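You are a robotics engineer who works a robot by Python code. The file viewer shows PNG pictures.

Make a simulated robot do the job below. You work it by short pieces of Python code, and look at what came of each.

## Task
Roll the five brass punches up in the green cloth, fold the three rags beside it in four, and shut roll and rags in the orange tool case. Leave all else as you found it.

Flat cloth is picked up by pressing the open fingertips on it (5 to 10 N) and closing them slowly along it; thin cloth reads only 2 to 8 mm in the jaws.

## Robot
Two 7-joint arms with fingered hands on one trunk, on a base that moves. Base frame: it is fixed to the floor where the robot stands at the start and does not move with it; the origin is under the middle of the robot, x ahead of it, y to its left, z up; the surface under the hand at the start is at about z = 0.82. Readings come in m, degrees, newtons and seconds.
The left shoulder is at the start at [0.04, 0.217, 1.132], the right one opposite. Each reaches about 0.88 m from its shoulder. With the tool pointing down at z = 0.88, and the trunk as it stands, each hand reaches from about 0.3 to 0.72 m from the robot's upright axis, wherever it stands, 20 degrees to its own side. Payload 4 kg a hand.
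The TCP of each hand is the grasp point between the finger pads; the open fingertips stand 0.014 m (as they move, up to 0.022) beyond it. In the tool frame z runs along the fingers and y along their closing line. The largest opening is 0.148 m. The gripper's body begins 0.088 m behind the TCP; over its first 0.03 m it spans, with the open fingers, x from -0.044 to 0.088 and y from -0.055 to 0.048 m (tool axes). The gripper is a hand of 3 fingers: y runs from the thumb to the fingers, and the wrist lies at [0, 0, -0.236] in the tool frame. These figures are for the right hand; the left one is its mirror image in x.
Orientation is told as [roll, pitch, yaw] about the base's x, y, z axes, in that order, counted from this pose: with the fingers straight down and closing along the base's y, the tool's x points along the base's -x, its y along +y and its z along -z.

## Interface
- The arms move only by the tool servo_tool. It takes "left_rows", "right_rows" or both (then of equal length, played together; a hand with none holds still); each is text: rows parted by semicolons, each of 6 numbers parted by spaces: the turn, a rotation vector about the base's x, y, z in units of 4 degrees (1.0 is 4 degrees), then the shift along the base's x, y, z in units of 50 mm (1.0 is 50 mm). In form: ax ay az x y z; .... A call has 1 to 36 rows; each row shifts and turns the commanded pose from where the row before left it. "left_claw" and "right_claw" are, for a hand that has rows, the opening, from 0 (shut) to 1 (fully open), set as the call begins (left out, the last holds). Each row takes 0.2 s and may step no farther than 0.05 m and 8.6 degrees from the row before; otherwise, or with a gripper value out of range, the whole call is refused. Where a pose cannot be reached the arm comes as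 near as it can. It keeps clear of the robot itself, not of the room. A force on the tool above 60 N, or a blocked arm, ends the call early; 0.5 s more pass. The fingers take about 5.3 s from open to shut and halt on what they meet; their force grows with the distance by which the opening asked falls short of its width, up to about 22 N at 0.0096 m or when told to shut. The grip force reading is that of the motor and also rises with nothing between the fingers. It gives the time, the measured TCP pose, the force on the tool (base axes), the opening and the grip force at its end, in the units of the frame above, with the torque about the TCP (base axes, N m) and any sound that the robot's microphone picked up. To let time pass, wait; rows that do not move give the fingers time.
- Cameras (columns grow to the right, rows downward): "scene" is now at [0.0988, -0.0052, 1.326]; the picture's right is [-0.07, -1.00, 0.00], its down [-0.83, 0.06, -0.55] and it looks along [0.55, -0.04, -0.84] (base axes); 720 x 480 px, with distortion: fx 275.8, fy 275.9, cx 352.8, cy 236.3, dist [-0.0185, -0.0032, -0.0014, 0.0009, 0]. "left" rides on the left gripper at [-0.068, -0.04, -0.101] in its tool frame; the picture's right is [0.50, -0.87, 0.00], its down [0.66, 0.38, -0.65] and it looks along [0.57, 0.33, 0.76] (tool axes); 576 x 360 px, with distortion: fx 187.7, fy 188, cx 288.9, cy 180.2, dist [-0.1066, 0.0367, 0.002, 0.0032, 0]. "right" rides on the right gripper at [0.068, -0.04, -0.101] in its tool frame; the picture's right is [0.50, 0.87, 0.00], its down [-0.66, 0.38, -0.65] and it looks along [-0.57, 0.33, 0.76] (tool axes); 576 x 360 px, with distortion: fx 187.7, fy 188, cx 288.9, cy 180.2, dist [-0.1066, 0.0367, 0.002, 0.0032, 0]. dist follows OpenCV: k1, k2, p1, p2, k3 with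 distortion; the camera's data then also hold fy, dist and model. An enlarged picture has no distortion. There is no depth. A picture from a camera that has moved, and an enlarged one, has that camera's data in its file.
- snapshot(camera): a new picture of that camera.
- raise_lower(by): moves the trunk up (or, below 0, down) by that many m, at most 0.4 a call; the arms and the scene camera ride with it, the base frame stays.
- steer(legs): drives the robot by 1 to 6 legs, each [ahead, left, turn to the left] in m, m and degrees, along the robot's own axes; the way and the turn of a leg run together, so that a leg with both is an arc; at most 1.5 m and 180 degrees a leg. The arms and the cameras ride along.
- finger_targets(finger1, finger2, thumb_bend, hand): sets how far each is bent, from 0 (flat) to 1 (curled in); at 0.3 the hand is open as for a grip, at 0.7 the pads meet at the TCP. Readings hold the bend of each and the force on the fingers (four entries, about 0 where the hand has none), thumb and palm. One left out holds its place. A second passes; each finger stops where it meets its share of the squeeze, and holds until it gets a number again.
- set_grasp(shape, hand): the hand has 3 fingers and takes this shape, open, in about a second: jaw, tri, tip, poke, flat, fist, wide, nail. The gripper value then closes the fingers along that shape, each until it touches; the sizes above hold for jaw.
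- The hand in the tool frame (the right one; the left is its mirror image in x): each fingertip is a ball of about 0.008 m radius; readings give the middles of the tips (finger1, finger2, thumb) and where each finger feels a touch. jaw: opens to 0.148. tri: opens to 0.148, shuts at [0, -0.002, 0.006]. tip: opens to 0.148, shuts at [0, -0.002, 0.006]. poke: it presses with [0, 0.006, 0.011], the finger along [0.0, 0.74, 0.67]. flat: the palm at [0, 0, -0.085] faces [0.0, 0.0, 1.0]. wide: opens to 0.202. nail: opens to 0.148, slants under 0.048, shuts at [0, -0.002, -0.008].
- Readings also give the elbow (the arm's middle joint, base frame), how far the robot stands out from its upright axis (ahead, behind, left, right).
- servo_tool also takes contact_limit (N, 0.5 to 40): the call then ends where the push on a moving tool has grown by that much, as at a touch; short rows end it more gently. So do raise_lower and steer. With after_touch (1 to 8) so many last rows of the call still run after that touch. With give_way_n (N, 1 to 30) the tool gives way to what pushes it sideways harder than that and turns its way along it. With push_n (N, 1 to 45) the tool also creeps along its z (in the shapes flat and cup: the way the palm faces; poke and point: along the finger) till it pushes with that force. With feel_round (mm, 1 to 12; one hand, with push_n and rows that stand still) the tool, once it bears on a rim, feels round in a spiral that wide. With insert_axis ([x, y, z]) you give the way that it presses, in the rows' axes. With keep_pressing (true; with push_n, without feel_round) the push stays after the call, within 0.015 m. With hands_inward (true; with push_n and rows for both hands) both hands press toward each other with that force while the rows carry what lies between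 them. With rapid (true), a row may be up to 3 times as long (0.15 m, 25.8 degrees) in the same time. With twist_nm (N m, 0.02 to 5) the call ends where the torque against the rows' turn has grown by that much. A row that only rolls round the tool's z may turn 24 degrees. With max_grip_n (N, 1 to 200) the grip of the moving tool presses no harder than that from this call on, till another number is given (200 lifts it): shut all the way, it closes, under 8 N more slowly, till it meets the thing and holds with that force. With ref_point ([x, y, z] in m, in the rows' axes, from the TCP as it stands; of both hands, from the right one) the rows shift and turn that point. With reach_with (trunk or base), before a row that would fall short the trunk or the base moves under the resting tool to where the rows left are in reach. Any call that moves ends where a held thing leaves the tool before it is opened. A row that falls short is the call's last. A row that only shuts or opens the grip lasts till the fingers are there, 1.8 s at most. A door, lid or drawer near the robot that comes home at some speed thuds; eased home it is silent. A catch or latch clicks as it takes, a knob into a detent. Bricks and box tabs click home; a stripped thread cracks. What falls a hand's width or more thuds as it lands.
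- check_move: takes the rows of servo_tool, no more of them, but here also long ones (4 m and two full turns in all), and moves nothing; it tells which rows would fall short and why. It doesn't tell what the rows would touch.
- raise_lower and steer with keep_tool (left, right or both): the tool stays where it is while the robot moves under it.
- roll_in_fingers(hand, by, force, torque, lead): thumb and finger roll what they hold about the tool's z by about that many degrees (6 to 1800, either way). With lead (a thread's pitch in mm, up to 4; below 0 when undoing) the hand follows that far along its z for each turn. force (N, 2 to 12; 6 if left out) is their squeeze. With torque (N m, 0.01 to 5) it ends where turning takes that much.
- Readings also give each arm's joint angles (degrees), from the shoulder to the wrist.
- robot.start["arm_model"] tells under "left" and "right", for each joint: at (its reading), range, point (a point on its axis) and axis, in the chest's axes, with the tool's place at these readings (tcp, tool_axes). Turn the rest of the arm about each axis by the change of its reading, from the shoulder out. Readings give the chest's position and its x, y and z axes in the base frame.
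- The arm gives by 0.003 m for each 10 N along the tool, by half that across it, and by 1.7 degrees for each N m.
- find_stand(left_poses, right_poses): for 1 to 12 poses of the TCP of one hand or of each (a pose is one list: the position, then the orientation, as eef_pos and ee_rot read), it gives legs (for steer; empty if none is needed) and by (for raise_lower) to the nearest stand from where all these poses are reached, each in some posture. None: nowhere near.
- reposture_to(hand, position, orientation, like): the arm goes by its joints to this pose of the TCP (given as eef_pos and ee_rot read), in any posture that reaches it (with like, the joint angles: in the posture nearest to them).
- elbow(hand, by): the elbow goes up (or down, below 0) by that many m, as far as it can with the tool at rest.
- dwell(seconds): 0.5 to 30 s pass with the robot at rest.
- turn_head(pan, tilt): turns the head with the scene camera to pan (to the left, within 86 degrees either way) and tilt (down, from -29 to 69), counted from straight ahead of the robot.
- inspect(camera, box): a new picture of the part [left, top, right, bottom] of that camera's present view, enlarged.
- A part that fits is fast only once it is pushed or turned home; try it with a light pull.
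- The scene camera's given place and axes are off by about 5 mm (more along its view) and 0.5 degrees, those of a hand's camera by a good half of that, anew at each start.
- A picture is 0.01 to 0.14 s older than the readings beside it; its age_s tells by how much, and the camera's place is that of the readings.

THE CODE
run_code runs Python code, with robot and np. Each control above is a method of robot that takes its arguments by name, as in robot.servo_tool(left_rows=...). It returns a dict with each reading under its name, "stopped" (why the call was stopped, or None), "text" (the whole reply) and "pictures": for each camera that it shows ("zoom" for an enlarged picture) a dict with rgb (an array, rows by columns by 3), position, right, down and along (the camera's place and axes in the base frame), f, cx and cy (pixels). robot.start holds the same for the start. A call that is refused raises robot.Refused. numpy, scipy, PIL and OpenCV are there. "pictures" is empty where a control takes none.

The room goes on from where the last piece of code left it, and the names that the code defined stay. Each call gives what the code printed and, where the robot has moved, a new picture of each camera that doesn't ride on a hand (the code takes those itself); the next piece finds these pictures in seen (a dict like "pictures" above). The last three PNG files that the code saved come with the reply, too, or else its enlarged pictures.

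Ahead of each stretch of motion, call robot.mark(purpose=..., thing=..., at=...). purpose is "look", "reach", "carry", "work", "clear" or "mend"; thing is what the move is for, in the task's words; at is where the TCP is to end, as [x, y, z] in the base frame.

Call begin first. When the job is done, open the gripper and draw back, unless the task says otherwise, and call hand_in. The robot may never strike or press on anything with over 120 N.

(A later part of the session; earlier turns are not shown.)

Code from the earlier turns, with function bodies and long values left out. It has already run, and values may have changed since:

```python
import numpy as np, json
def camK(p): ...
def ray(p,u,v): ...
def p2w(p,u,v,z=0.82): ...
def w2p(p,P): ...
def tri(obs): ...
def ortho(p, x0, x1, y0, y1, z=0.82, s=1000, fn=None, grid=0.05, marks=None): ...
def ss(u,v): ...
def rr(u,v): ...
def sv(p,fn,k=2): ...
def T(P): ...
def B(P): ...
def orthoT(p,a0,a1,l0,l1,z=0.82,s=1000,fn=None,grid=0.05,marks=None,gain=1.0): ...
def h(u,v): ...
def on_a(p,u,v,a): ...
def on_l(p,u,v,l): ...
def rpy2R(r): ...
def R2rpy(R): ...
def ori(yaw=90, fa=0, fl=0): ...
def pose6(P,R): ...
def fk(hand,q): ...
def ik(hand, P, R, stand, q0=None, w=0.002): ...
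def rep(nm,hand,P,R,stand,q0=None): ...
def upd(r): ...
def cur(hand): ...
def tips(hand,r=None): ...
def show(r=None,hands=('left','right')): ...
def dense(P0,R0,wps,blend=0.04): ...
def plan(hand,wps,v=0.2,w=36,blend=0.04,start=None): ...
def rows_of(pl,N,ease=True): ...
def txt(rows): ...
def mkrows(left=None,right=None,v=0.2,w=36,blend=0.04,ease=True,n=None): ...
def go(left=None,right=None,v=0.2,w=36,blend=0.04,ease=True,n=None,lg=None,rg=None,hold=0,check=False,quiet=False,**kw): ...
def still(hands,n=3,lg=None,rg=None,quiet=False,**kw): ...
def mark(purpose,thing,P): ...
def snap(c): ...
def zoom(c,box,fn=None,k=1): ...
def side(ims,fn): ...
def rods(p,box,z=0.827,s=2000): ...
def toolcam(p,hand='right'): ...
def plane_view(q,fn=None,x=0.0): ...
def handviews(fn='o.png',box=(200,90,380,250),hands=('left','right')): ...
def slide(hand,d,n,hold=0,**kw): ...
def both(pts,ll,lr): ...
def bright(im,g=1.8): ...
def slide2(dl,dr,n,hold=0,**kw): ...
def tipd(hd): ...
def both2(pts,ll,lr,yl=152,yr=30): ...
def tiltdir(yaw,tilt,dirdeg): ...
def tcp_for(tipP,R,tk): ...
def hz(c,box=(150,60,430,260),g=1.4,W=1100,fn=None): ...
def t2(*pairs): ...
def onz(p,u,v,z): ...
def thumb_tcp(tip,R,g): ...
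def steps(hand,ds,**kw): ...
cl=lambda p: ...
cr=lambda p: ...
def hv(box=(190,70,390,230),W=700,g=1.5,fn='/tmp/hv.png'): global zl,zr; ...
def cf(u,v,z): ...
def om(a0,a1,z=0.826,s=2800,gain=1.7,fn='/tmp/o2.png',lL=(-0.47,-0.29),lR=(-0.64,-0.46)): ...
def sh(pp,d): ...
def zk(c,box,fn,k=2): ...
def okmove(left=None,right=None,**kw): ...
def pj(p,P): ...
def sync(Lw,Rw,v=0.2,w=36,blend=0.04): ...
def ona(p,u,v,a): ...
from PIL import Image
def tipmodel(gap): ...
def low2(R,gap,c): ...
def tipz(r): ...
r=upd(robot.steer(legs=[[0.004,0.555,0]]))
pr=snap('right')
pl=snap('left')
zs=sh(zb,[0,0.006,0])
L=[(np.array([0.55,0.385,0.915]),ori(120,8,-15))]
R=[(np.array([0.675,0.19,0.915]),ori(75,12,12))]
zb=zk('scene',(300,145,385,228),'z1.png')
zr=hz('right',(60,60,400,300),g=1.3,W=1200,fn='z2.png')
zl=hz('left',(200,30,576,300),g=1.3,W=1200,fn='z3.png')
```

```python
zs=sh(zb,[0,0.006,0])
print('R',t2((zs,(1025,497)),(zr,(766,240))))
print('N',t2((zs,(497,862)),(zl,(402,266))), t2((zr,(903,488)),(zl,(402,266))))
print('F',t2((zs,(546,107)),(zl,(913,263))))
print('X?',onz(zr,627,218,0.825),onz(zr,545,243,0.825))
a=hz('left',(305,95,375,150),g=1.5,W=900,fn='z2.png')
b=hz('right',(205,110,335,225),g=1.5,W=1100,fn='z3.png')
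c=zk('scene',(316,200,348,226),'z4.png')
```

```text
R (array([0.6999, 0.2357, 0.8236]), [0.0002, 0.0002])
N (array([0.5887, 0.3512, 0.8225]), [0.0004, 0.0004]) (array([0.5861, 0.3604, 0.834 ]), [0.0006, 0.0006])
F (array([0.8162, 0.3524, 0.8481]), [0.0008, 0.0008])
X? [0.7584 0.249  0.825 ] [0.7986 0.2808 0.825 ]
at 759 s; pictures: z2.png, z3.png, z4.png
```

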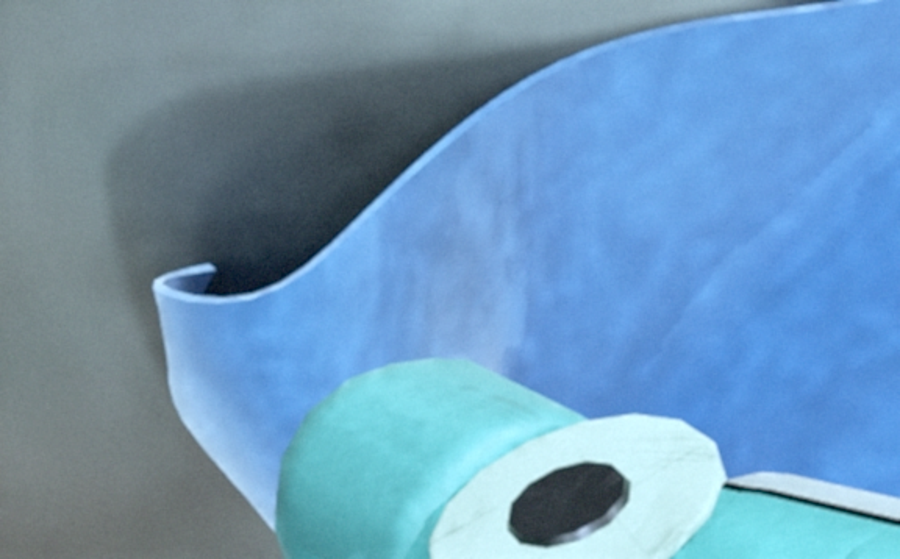

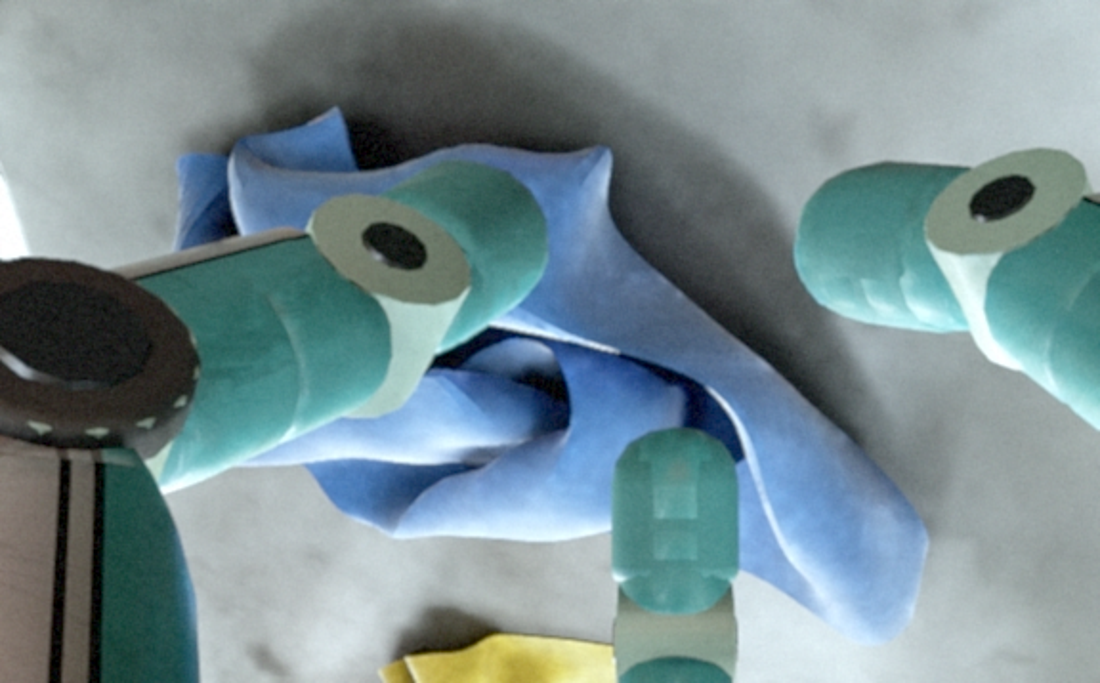

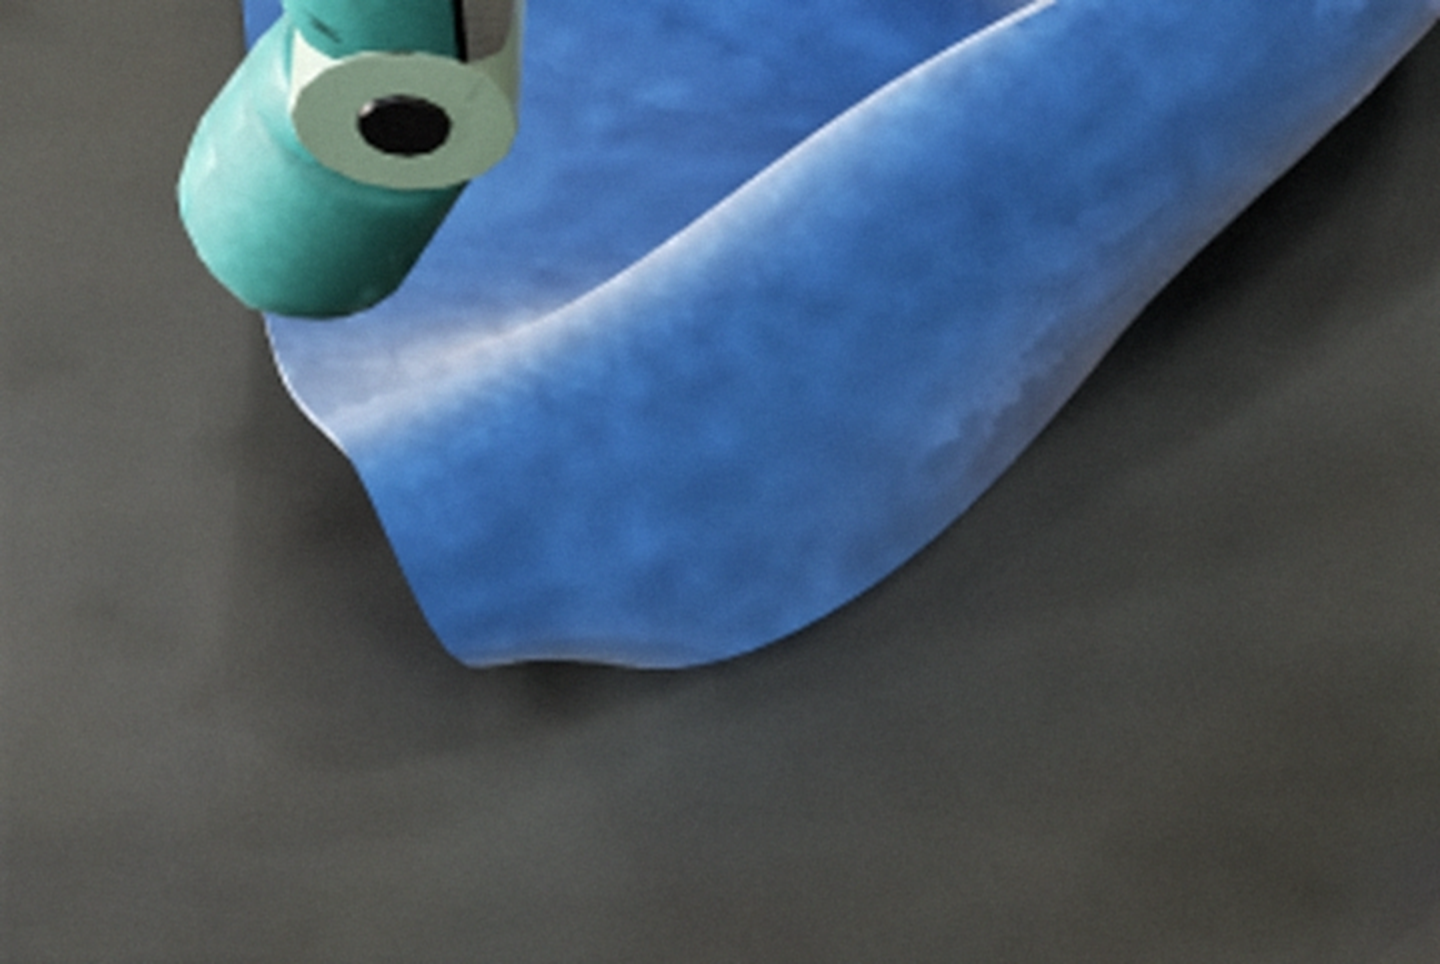

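```python
def curve(pa,A,pb,Bc):
    Bc=np.array(Bc,float); s=np.r_[0,np.cumsum(np.linalg.norm(np.diff(Bc,axis=0),axis=1))]
    ss=np.linspace(0,s[-1],200); Q=np.c_[np.interp(ss,s,Bc[:,0]),np.interp(ss,s,Bc[:,1])]
    for uv in A:
        res=[t2((pa,uv),(pb,tuple(q))) for q in Q]
        i=int(np.argmin([x[1][0] for x in res])); print(uv,res[i],Q[i].round())
cs=sh(c,[0,0.006,0])
curve(cs,[(470,665),(440,620),(410,565),(355,460),(300,400),(265,320)],a,[(155,288),(200,298),(260,292),(310,268),(380,200),(450,130),(520,80),(600,45),(700,20),(800,5)])
print('hook end',[onz(a,213,266,z) for z in (0.8215,0.826)])
for uv in ((700,665),(900,570),(1100,350),(520,325),(700,215),(900,85)): print(uv,[onz(cs,*uv,z) for z in (0.83,0.85)])
```

```text
(470, 665) (array([0.5882, 0.3506, 0.8232]), [0.001, 0.001]) [155. 288.]
(440, 620) (array([0.5882, 0.3532, 0.8277]), [0.0, 0.0]) [159. 289.]
(410, 565) (array([0.5904, 0.3556, 0.8321]), [0.0001, 0.0001]) [187. 295.]
(355, 460) (array([0.5975, 0.3602, 0.8375]), [0.0, 0.0]) [267. 288.]
(300, 400) (array([0.6062, 0.3658, 0.8357]), [0.0, 0.0]) [350. 229.]
(265, 320) (array([0.6311, 0.3725, 0.8195]), [0.0, 0.0]) [543.  70.]
hook end [array([0.5964, 0.3509, 0.8215]), array([0.5948, 0.3545, 0.826 ])]
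(700, 665) [array([0.5811, 0.3306, 0.83  ]), array([0.5636, 0.3285, 0.85  ])]
(900, 570) [array([0.5918, 0.3141, 0.83  ]), array([0.5739, 0.3127, 0.85  ])]
(1100, 350) [array([0.6175, 0.2975, 0.83  ]), array([0.5986, 0.2967, 0.85  ])]
(520, 325) [array([0.6205, 0.3482, 0.83  ]), array([0.6014, 0.3455, 0.85  ])]
(700, 215) [array([0.6339, 0.3331, 0.83  ]), array([0.6143, 0.331 , 0.85  ])]
(900, 85) [array([0.6501, 0.316 , 0.83  ]), array([0.6298, 0.3145, 0.85  ])]
at 759 s; pictures: none, as the robot has not moved
```

```python
RN=ori(10,0,0)
L=[(np.array([0.56,0.55,0.99]),ori(110,5,-10))]
R=[(np.array([0.63,0.27,0.925]),ori(35,5,5)),(np.array([0.602,0.345,0.885]),RN),(np.array([0.602,0.345,0.85]),RN)]
mark('reach','blue rag',(0.602,0.345,0.835))
print(sync(L,R))
if okmove(L,R,v=0.15,w=40):
    go(left=L,right=R,v=0.15,w=40,blend=0.025,rg=0.036)
    r=slide('right',(0,0,-0.018),4,contact_limit=3)
    print(tips('right').round(4))
zb=zk('scene',(290,150,385,235),'z1.png')
zr=hz('right',(170,60,410,260),g=1.3,W=1000,fn='z2.png')
```

```text
[0.231 0.228 0.226 0.225 0.224 0.224 0.222 0.218 0.218 0.222 0.24  0.252]
t=762.6 stopped=None base [-0.0431, 0.2709, 16.6] chest z 1.1312
  left P [0.5596 0.5504 0.99  ] rpy [ -1.4  11.2 110.1] F [ 1.5 -1.   0.8] gap 0.0449 grip 0.0 jaw ff [0.1, 0.0, 0.0, 0.0, 0.0] q [114, 52, -108, 97, -100, 93, 35]
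  right P [0.6021 0.3459 0.8499] rpy [-0.3  0.1  9.9] F [ 0.6 -0.4 -0.2] gap 0.0347 grip 0.1 jaw ff [0.0, 0.0, 0.0, 0.0, 0.0] q [87, -5, -93, 57, -124, 104, 109]
  * left joints allow a turn about the tool's z of: [200.0, -140.0] | right joints allow a turn about the tool's z of: [70.0, -280.0]
  wall 5s rows 12
t=764.2 stopped=stopped in row 4 (right hand): the force on the tool changed by as much as was asked; the commanded pose now lies on the row's line, as far along as the tool got base [-0.0431, 0.2709, 16.6] chest z 1.1312
  right P [0.6021 0.3458 0.8365] rpy [-0.3  0.1  9.9] F [ 0.3 -0.3  0.7] gap 0.035 grip 0.0 jaw ff [0.0, 0.1, 0.0, 0.0, 0.0] q [85, -5, -93, 56, -125, 103, 109]
  * right joints allow a turn about the tool's z of: [70.0, -280.0] | stopped in row 4 (right hand): the force on the tool changed by as much as was asked; the commanded pose now lies on the row's line, as far along as the tool got
[[0.5775 0.355  0.8301]
 [0.6206 0.3619 0.8303]
 [0.6067 0.3201 0.8308]]
at 764 s; pictures: scene, z1.png, z2.png
```

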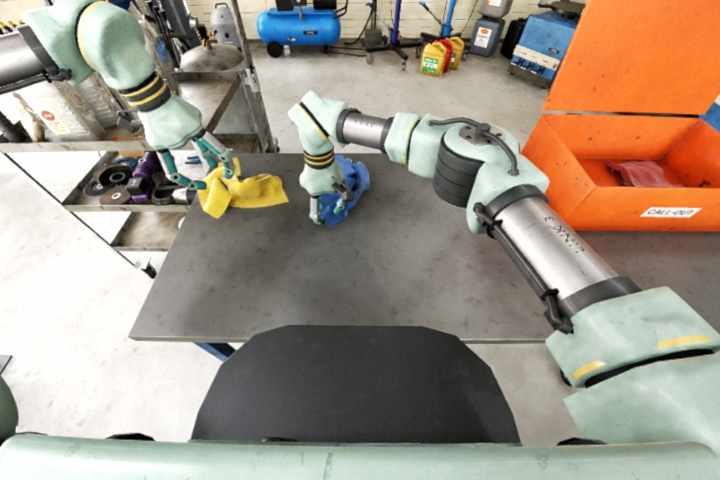

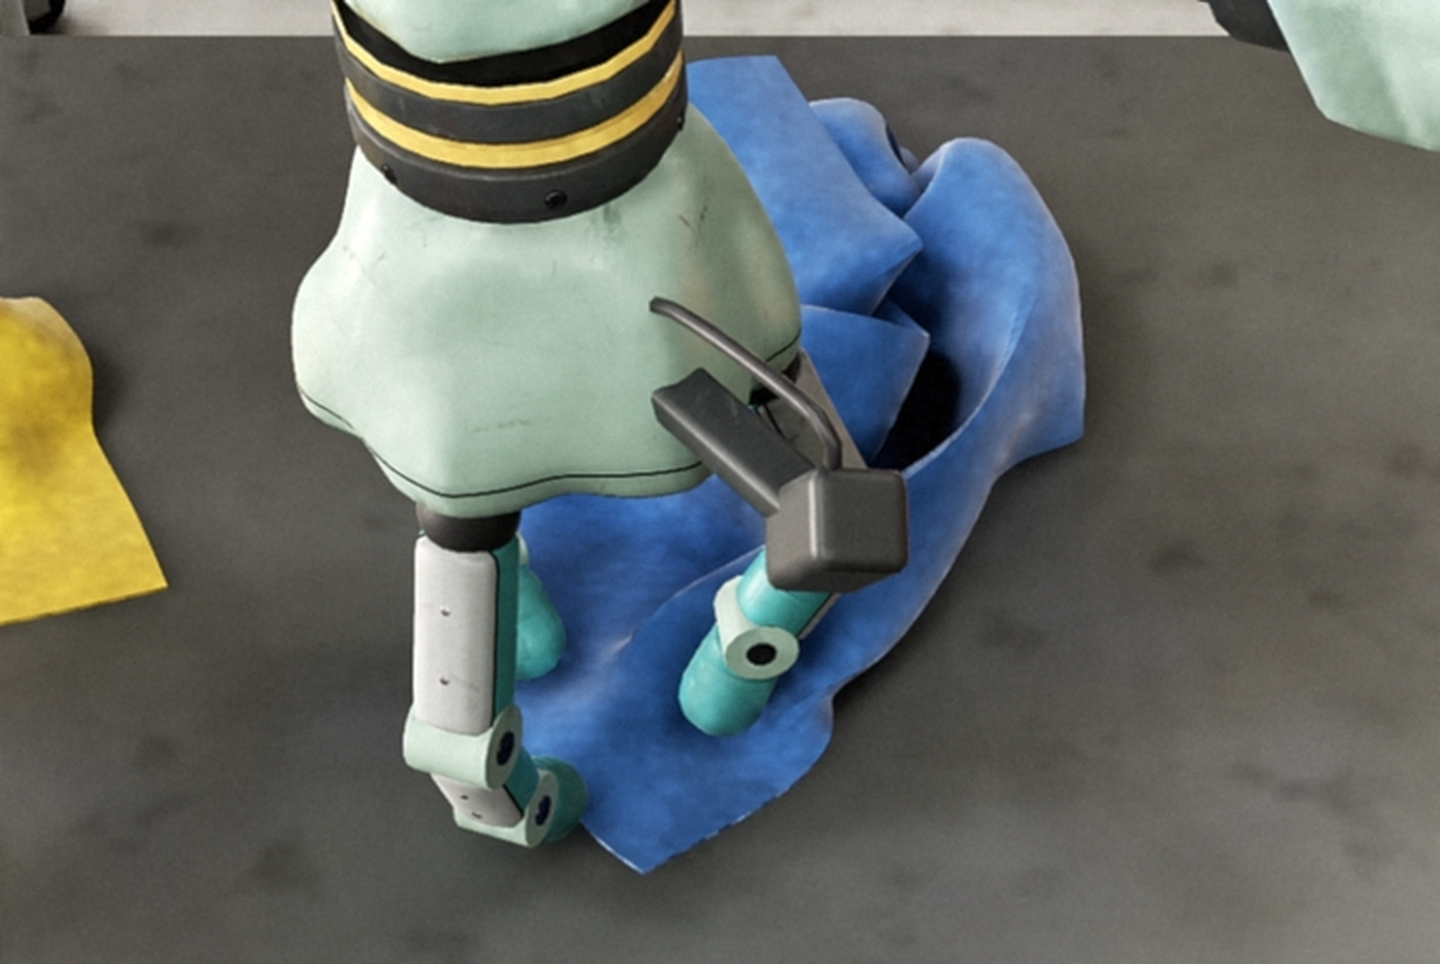

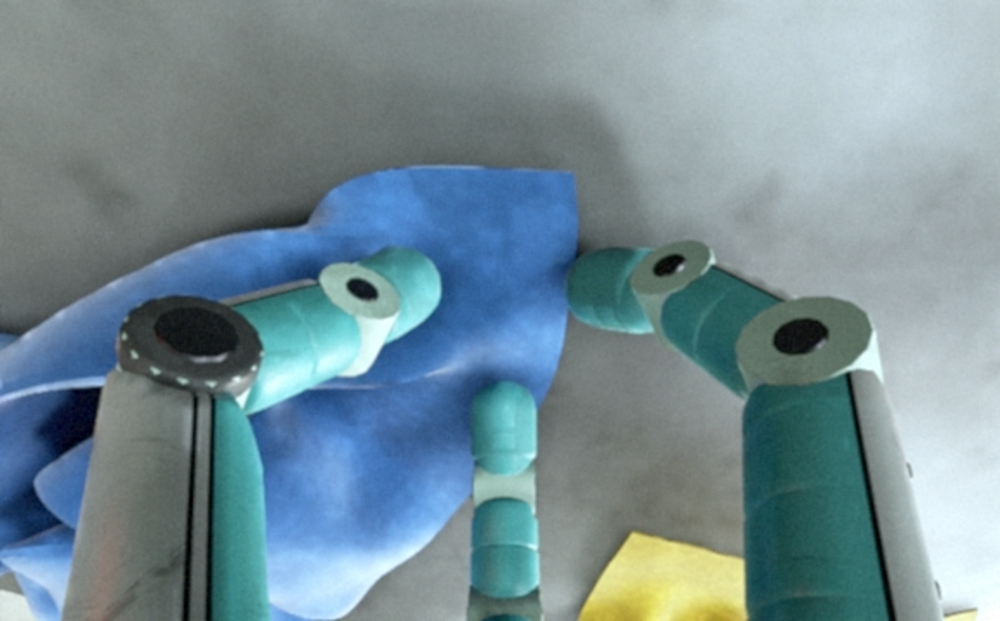

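```python
print(onz(zr,575,173,0.823),onz(sh(zb,[0,0.006,0]),643,873,0.823))
go(right=[(np.array([0.600,0.344,0.843]),RN),(np.array([0.592,0.338,0.843]),RN),(np.array([0.591,0.337,0.8368]),RN)],v=0.06,blend=0.004,quiet=True)
mark('work','blue rag',(0.591,0.337,0.835))
still('right',3,push_n=6)
print(tips('right').round(4))
r=still('right',9,rg=0.0,push_n=6); tipd('right')
zb=zk('scene',(290,150,385,235),'z1.png')
zr=hz('right',(170,60,410,260),g=1.3,W=1000,fn='z2.png')
```

```text
[0.5641 0.3345 0.823 ] [0.5628 0.3332 0.823 ]
t=766.2 stopped=None base [-0.0431, 0.2709, 16.6] chest z 1.1313
  right P [0.5911 0.3367 0.8359] rpy [-0.3 -0.1  9.9] F [ 1.1 -0.4  4.1] gap 0.0355 grip 0.1 jaw ff [0.1, 0.1, 0.1, 0.0, 0.0] q [85, -2, -93, 62, -125, 103, 113]
  * right joints allow a turn about the tool's z of: [70.0, -290.0]
[[0.5665 0.3459 0.8294]
 [0.6098 0.3538 0.8303]
 [0.5958 0.311  0.8302]]
t=770.1 stopped=None base [-0.0431, 0.2709, 16.6] chest z 1.1313
  right P [0.5908 0.3366 0.836 ] rpy [-0.2  0.1  9.9] F [-0.1 -0.5  5.9] gap 0.0 grip 21.7 jaw ff [2.6, 0.1, 0.0, 0.0, 0.0] q [85, -2, -93, 62, -125, 103, 112]
  * right joints allow a turn about the tool's z of: [70.0, -290.0]
right tip dist [0.0154, 0.014, 0.0146] mid [0.5905 0.3363 0.8292]
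at 770 s; pictures: scene, z1.png, z2.png
```

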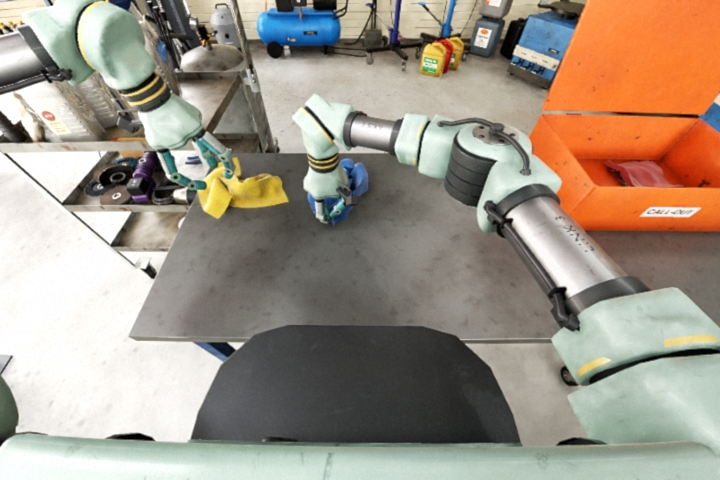

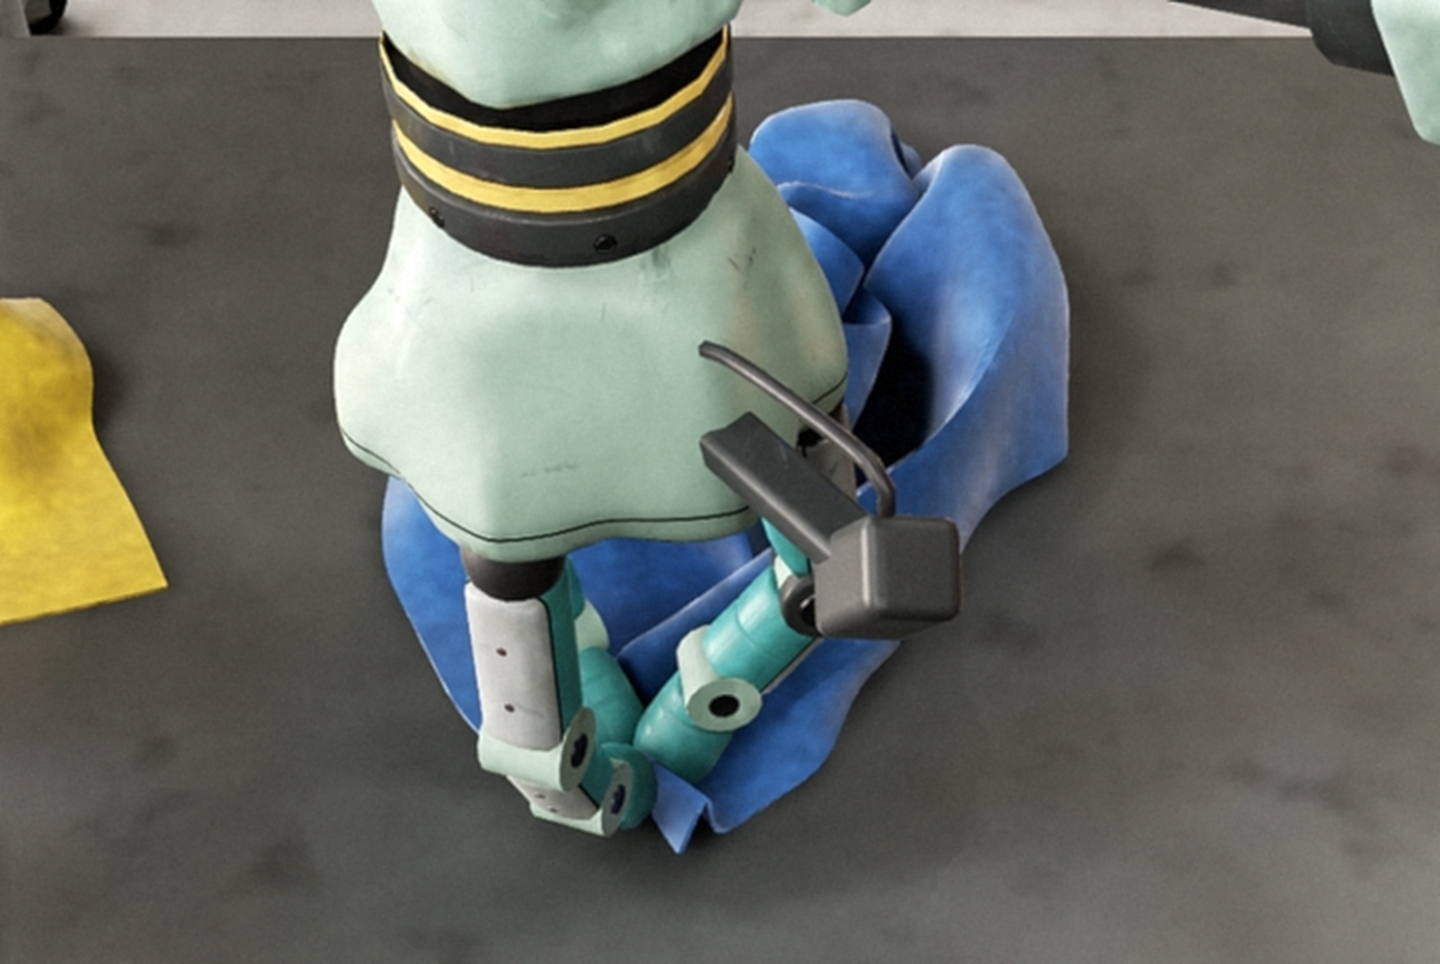

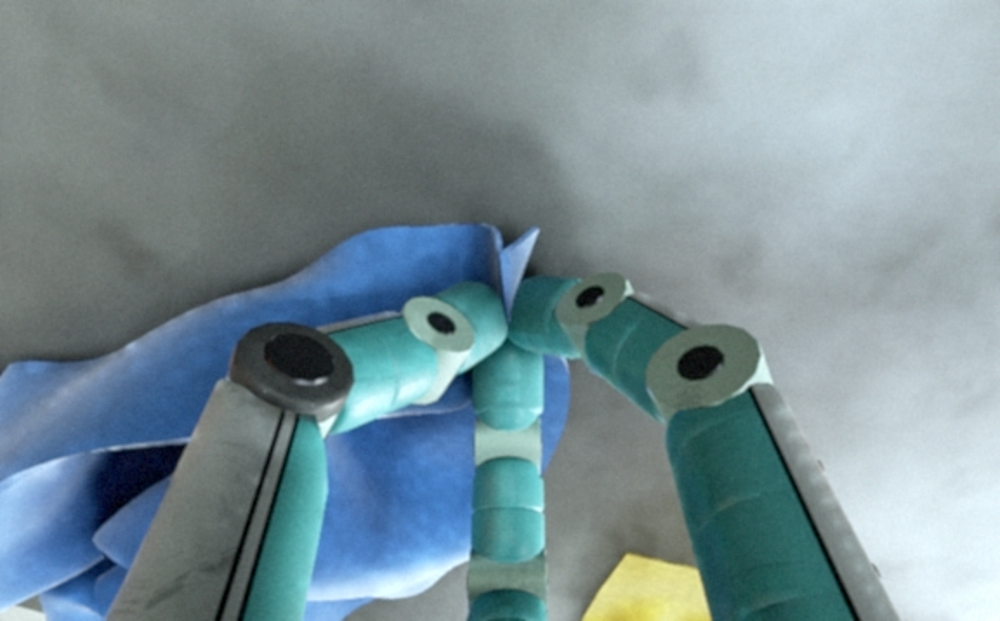

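```python
R=[(np.array([0.588,0.335,0.865]),RN),(np.array([0.50,0.27,0.89]),ori(40,0,0)),(np.array([0.42,0.12,0.89]),ori(90,0,0))]
mark('work','blue rag',(0.42,0.12,0.89))
if okmove(None,R,v=0.13,w=40):
    go(right=R,v=0.13,w=40,blend=0.03); tipd('right')
zb=zk('scene',(290,150,470,300),'z1.png')
zl=hz('left',(130,20,500,300),g=1.3,W=1200,fn='z3.png')
```

```text
t=774.1 stopped=None base [-0.0431, 0.2709, 16.6] chest z 1.1312
  right P [0.4206 0.1192 0.8876] rpy [ 0.3 -0.1 90.3] F [ 0.4 -0.1 -0.7] gap 0.0 grip 21.6 jaw ff [0.1, 0.1, 0.0, 0.0, 0.1] q [98, 40, -101, 128, -119, 98, 58]
  * right joints allow a turn about the tool's z of: [150.0, -240.0]
  wall 16s rows 14
right tip dist [0.0149, 0.014, 0.0129] mid [0.4214 0.1187 0.8807]
at 774 s; pictures: scene, z1.png, z3.png
```

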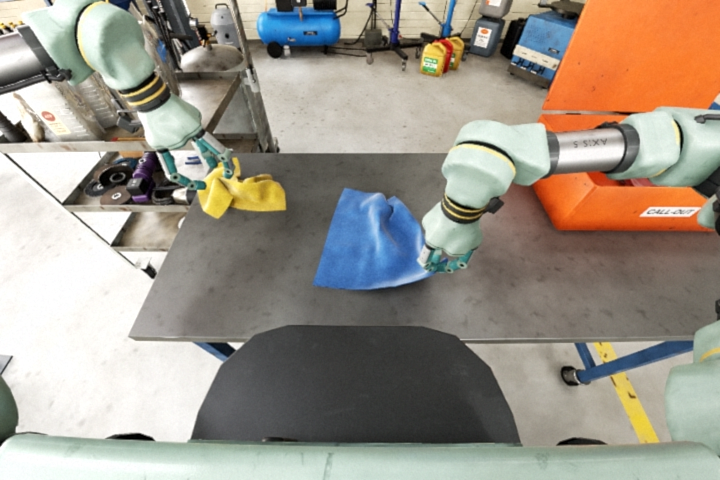

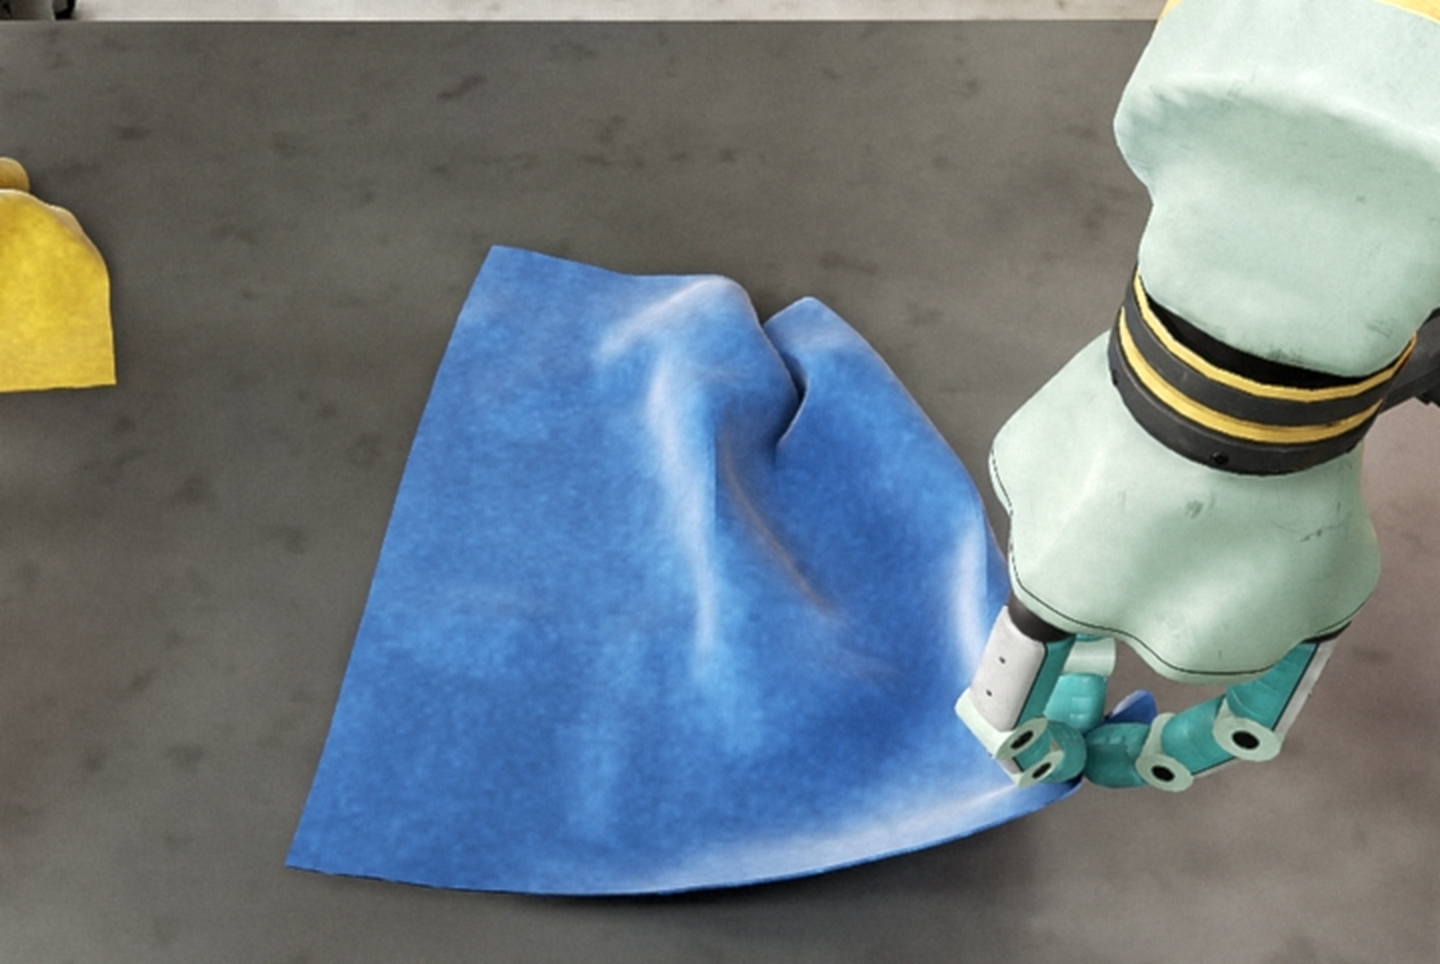

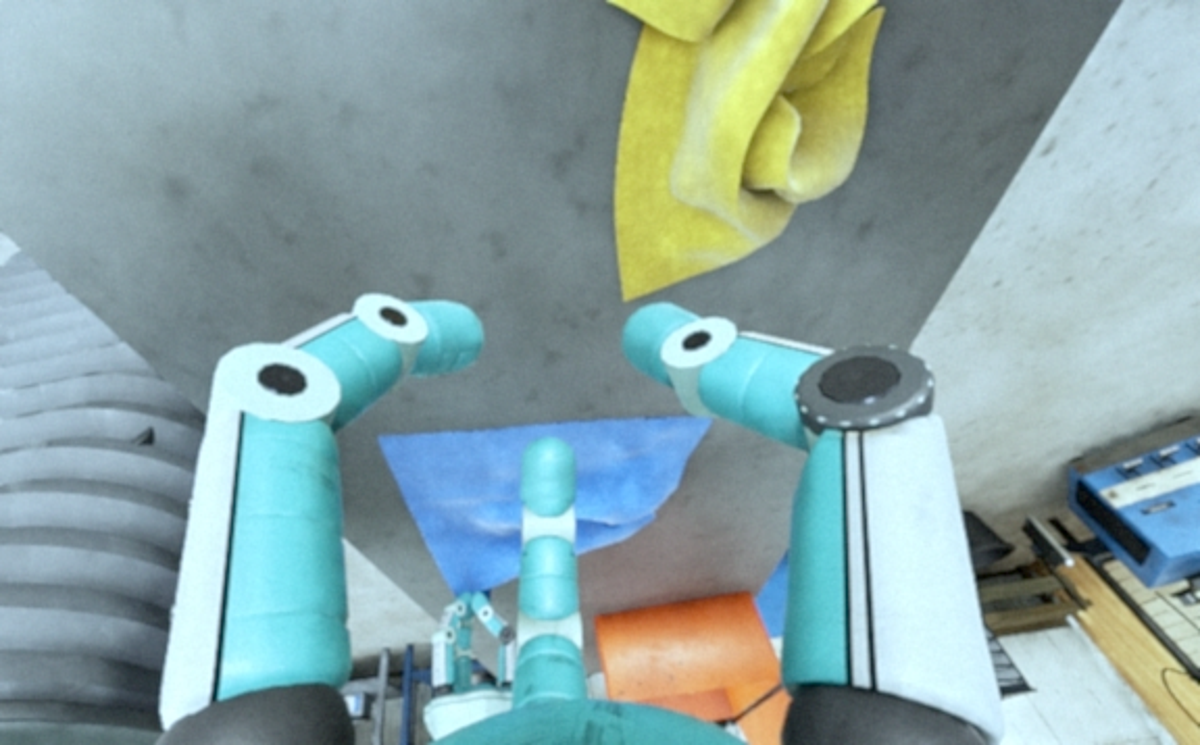

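```python
zs=sh(zb,[0,0.006,0])
Fc,e=t2((zs,(286,865)),(zl,(379,437))); print(Fc,e,onz(zs,286,865,0.823))
E1=onz(zs,340,690,0.823); E2=onz(zs,450,887,0.823); print(E1,E2,'far',onz(zs,493,246,0.823), np.linalg.norm(onz(zs,493,246,0.823)-onz(zs,286,865,0.823)))
F0=onz(zs,286,865,0.823)
u1=(E1-F0)/np.linalg.norm(E1-F0); u2=(E2-F0)/np.linalg.norm(E2-F0); bis=(u1+u2)/np.linalg.norm(u1+u2)
ang=np.degrees(np.arctan2(bis[1],bis[0])); print(ang)
Pc=F0+0.031*bis; yawL=ang+180-30; print(Pc,yawL)
RF=ori(yawL,0,0)
L=[(np.r_[Pc[:2]+[0.02,0.03],0.905],RF),(np.r_[Pc[:2],0.875],RF),(np.r_[Pc[:2],0.848],RF)]
mark('reach','blue rag',np.r_[Pc[:2],0.835])
if okmove(L,None,v=0.18):
    go(left=L,v=0.18,blend=0.025,lg=0.036)
zb=zk('scene',(290,240,370,305),'z1.png')
zl=hz('left',(170,60,410,260),g=1.3,W=1000,fn='z3.png')
```

```text
[0.4129 0.3626 0.8154] [0.0007, 0.0007] [0.4083 0.3618 0.823 ]
[0.4752 0.3493 0.823 ] [0.4005 0.309  0.823 ] far [0.6984 0.3008 0.823 ] 0.29644394073753644
-54.493412704830035
[0.4263 0.3366 0.823 ] 95.50658729516996
t=777.6 stopped=None base [-0.0431, 0.2709, 16.6] chest z 1.1318
  left P [0.4261 0.3368 0.8478] rpy [ 0.  -0.2 95.7] F [1.  0.5 1.3] gap 0.0362 grip 0.1 jaw ff [0.0, 0.0, 0.0, 0.1, 0.0] q [98, 22, -109, 120, -117, 86, 77]
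  * left joints allow a turn about the tool's z of: [250.0, -130.0]
  wall 10s rows 11
at 778 s; pictures: scene, z1.png, z3.png
```

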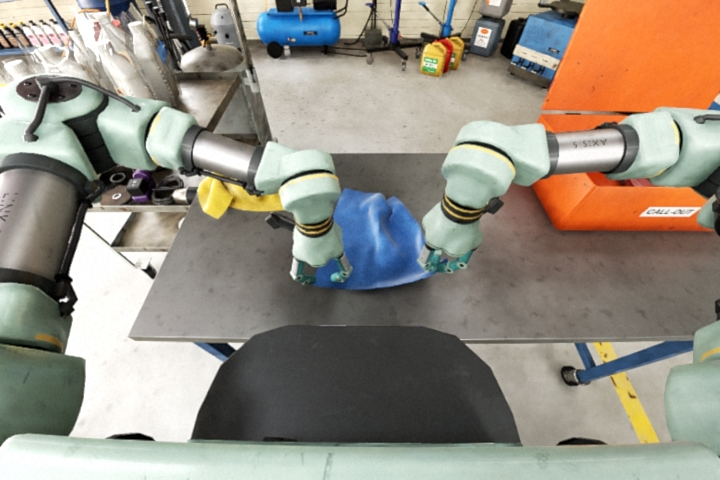

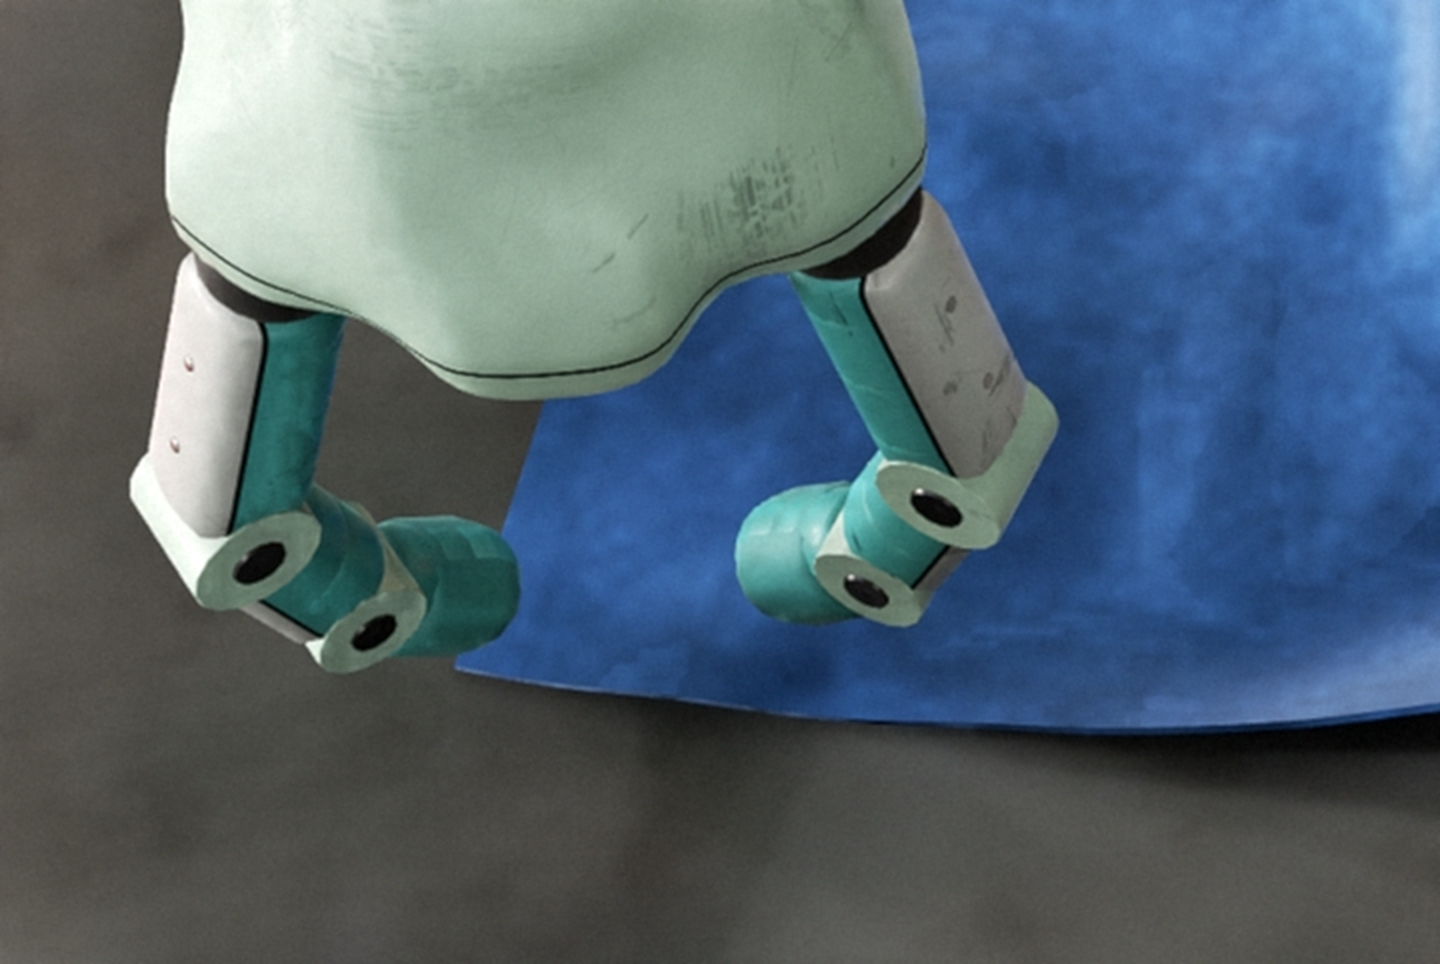

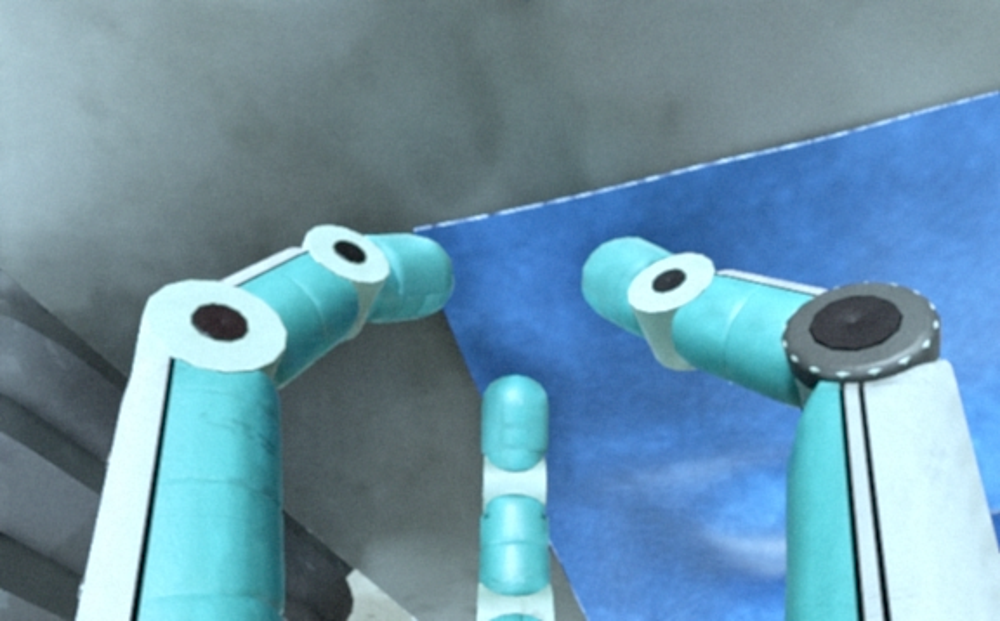

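```python
F1=onz(zl,412,229,0.8225); print(F1, tips('left').round(4))
d=np.r_[(F1+0.031*bis)[:2]-cur('left')[0][:2],0]; print(d)
d=np.clip(d,-0.006,0.006)
mark('work','blue rag',np.r_[Pc[:2],0.835])
r=slide('left',d+[0,0,-0.016],4,contact_limit=3)
still('left',2,push_n=6,quiet=True)
r=still('left',9,lg=0.0,push_n=6); tipd('left')
zb=zk('scene',(290,230,400,305),'z1.png')
zl=hz('left',(170,60,410,260),g=1.3,W=1000,fn='z3.png')
```

```text
[0.4142 0.3632 0.8225] [[0.4113 0.3576 0.8419]
 [0.4154 0.3145 0.8413]
 [0.4515 0.3387 0.8422]]
[0.0061 0.0012 0.    ]
t=779.2 stopped=stopped in row 4 (left hand): the force on the tool changed by as much as was asked; the commanded pose now lies on the row's line, as far along as the tool got base [-0.0431, 0.2709, 16.6] chest z 1.1318
  left P [0.4313 0.3371 0.8359] rpy [ 0.  -0.2 95.7] F [0.7 1.2 2.5] gap 0.0365 grip 0.0 jaw ff [0.0, 0.1, 0.0, 0.0, 0.1] q [96, 22, -110, 119, -118, 86, 77]
  * left joints allow a turn about the tool's z of: [250.0, -130.0] | stopped in row 4 (left hand): the force on the tool changed by as much as was asked; the commanded pose now lies on the row's line, as far along as the tool got
t=783.6 stopped=None base [-0.0431, 0.2709, 16.6] chest z 1.1318
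  left P [0.431  0.3369 0.8362] rpy [-0.1 -0.2 95.7] F [1.8 1.9 6. ] gap 0.0 grip 21.7 jaw ff [0.0, 0.1, 0.0, 0.1, 0.0] q [96, 22, -110, 119, -118, 86, 77]
  * left joints allow a turn about the tool's z of: [260.0, -130.0]
left tip dist [0.0149, 0.0135, 0.0153] mid [0.43   0.3358 0.8308]
at 784 s; pictures: scene, z1.png, z3.png
```

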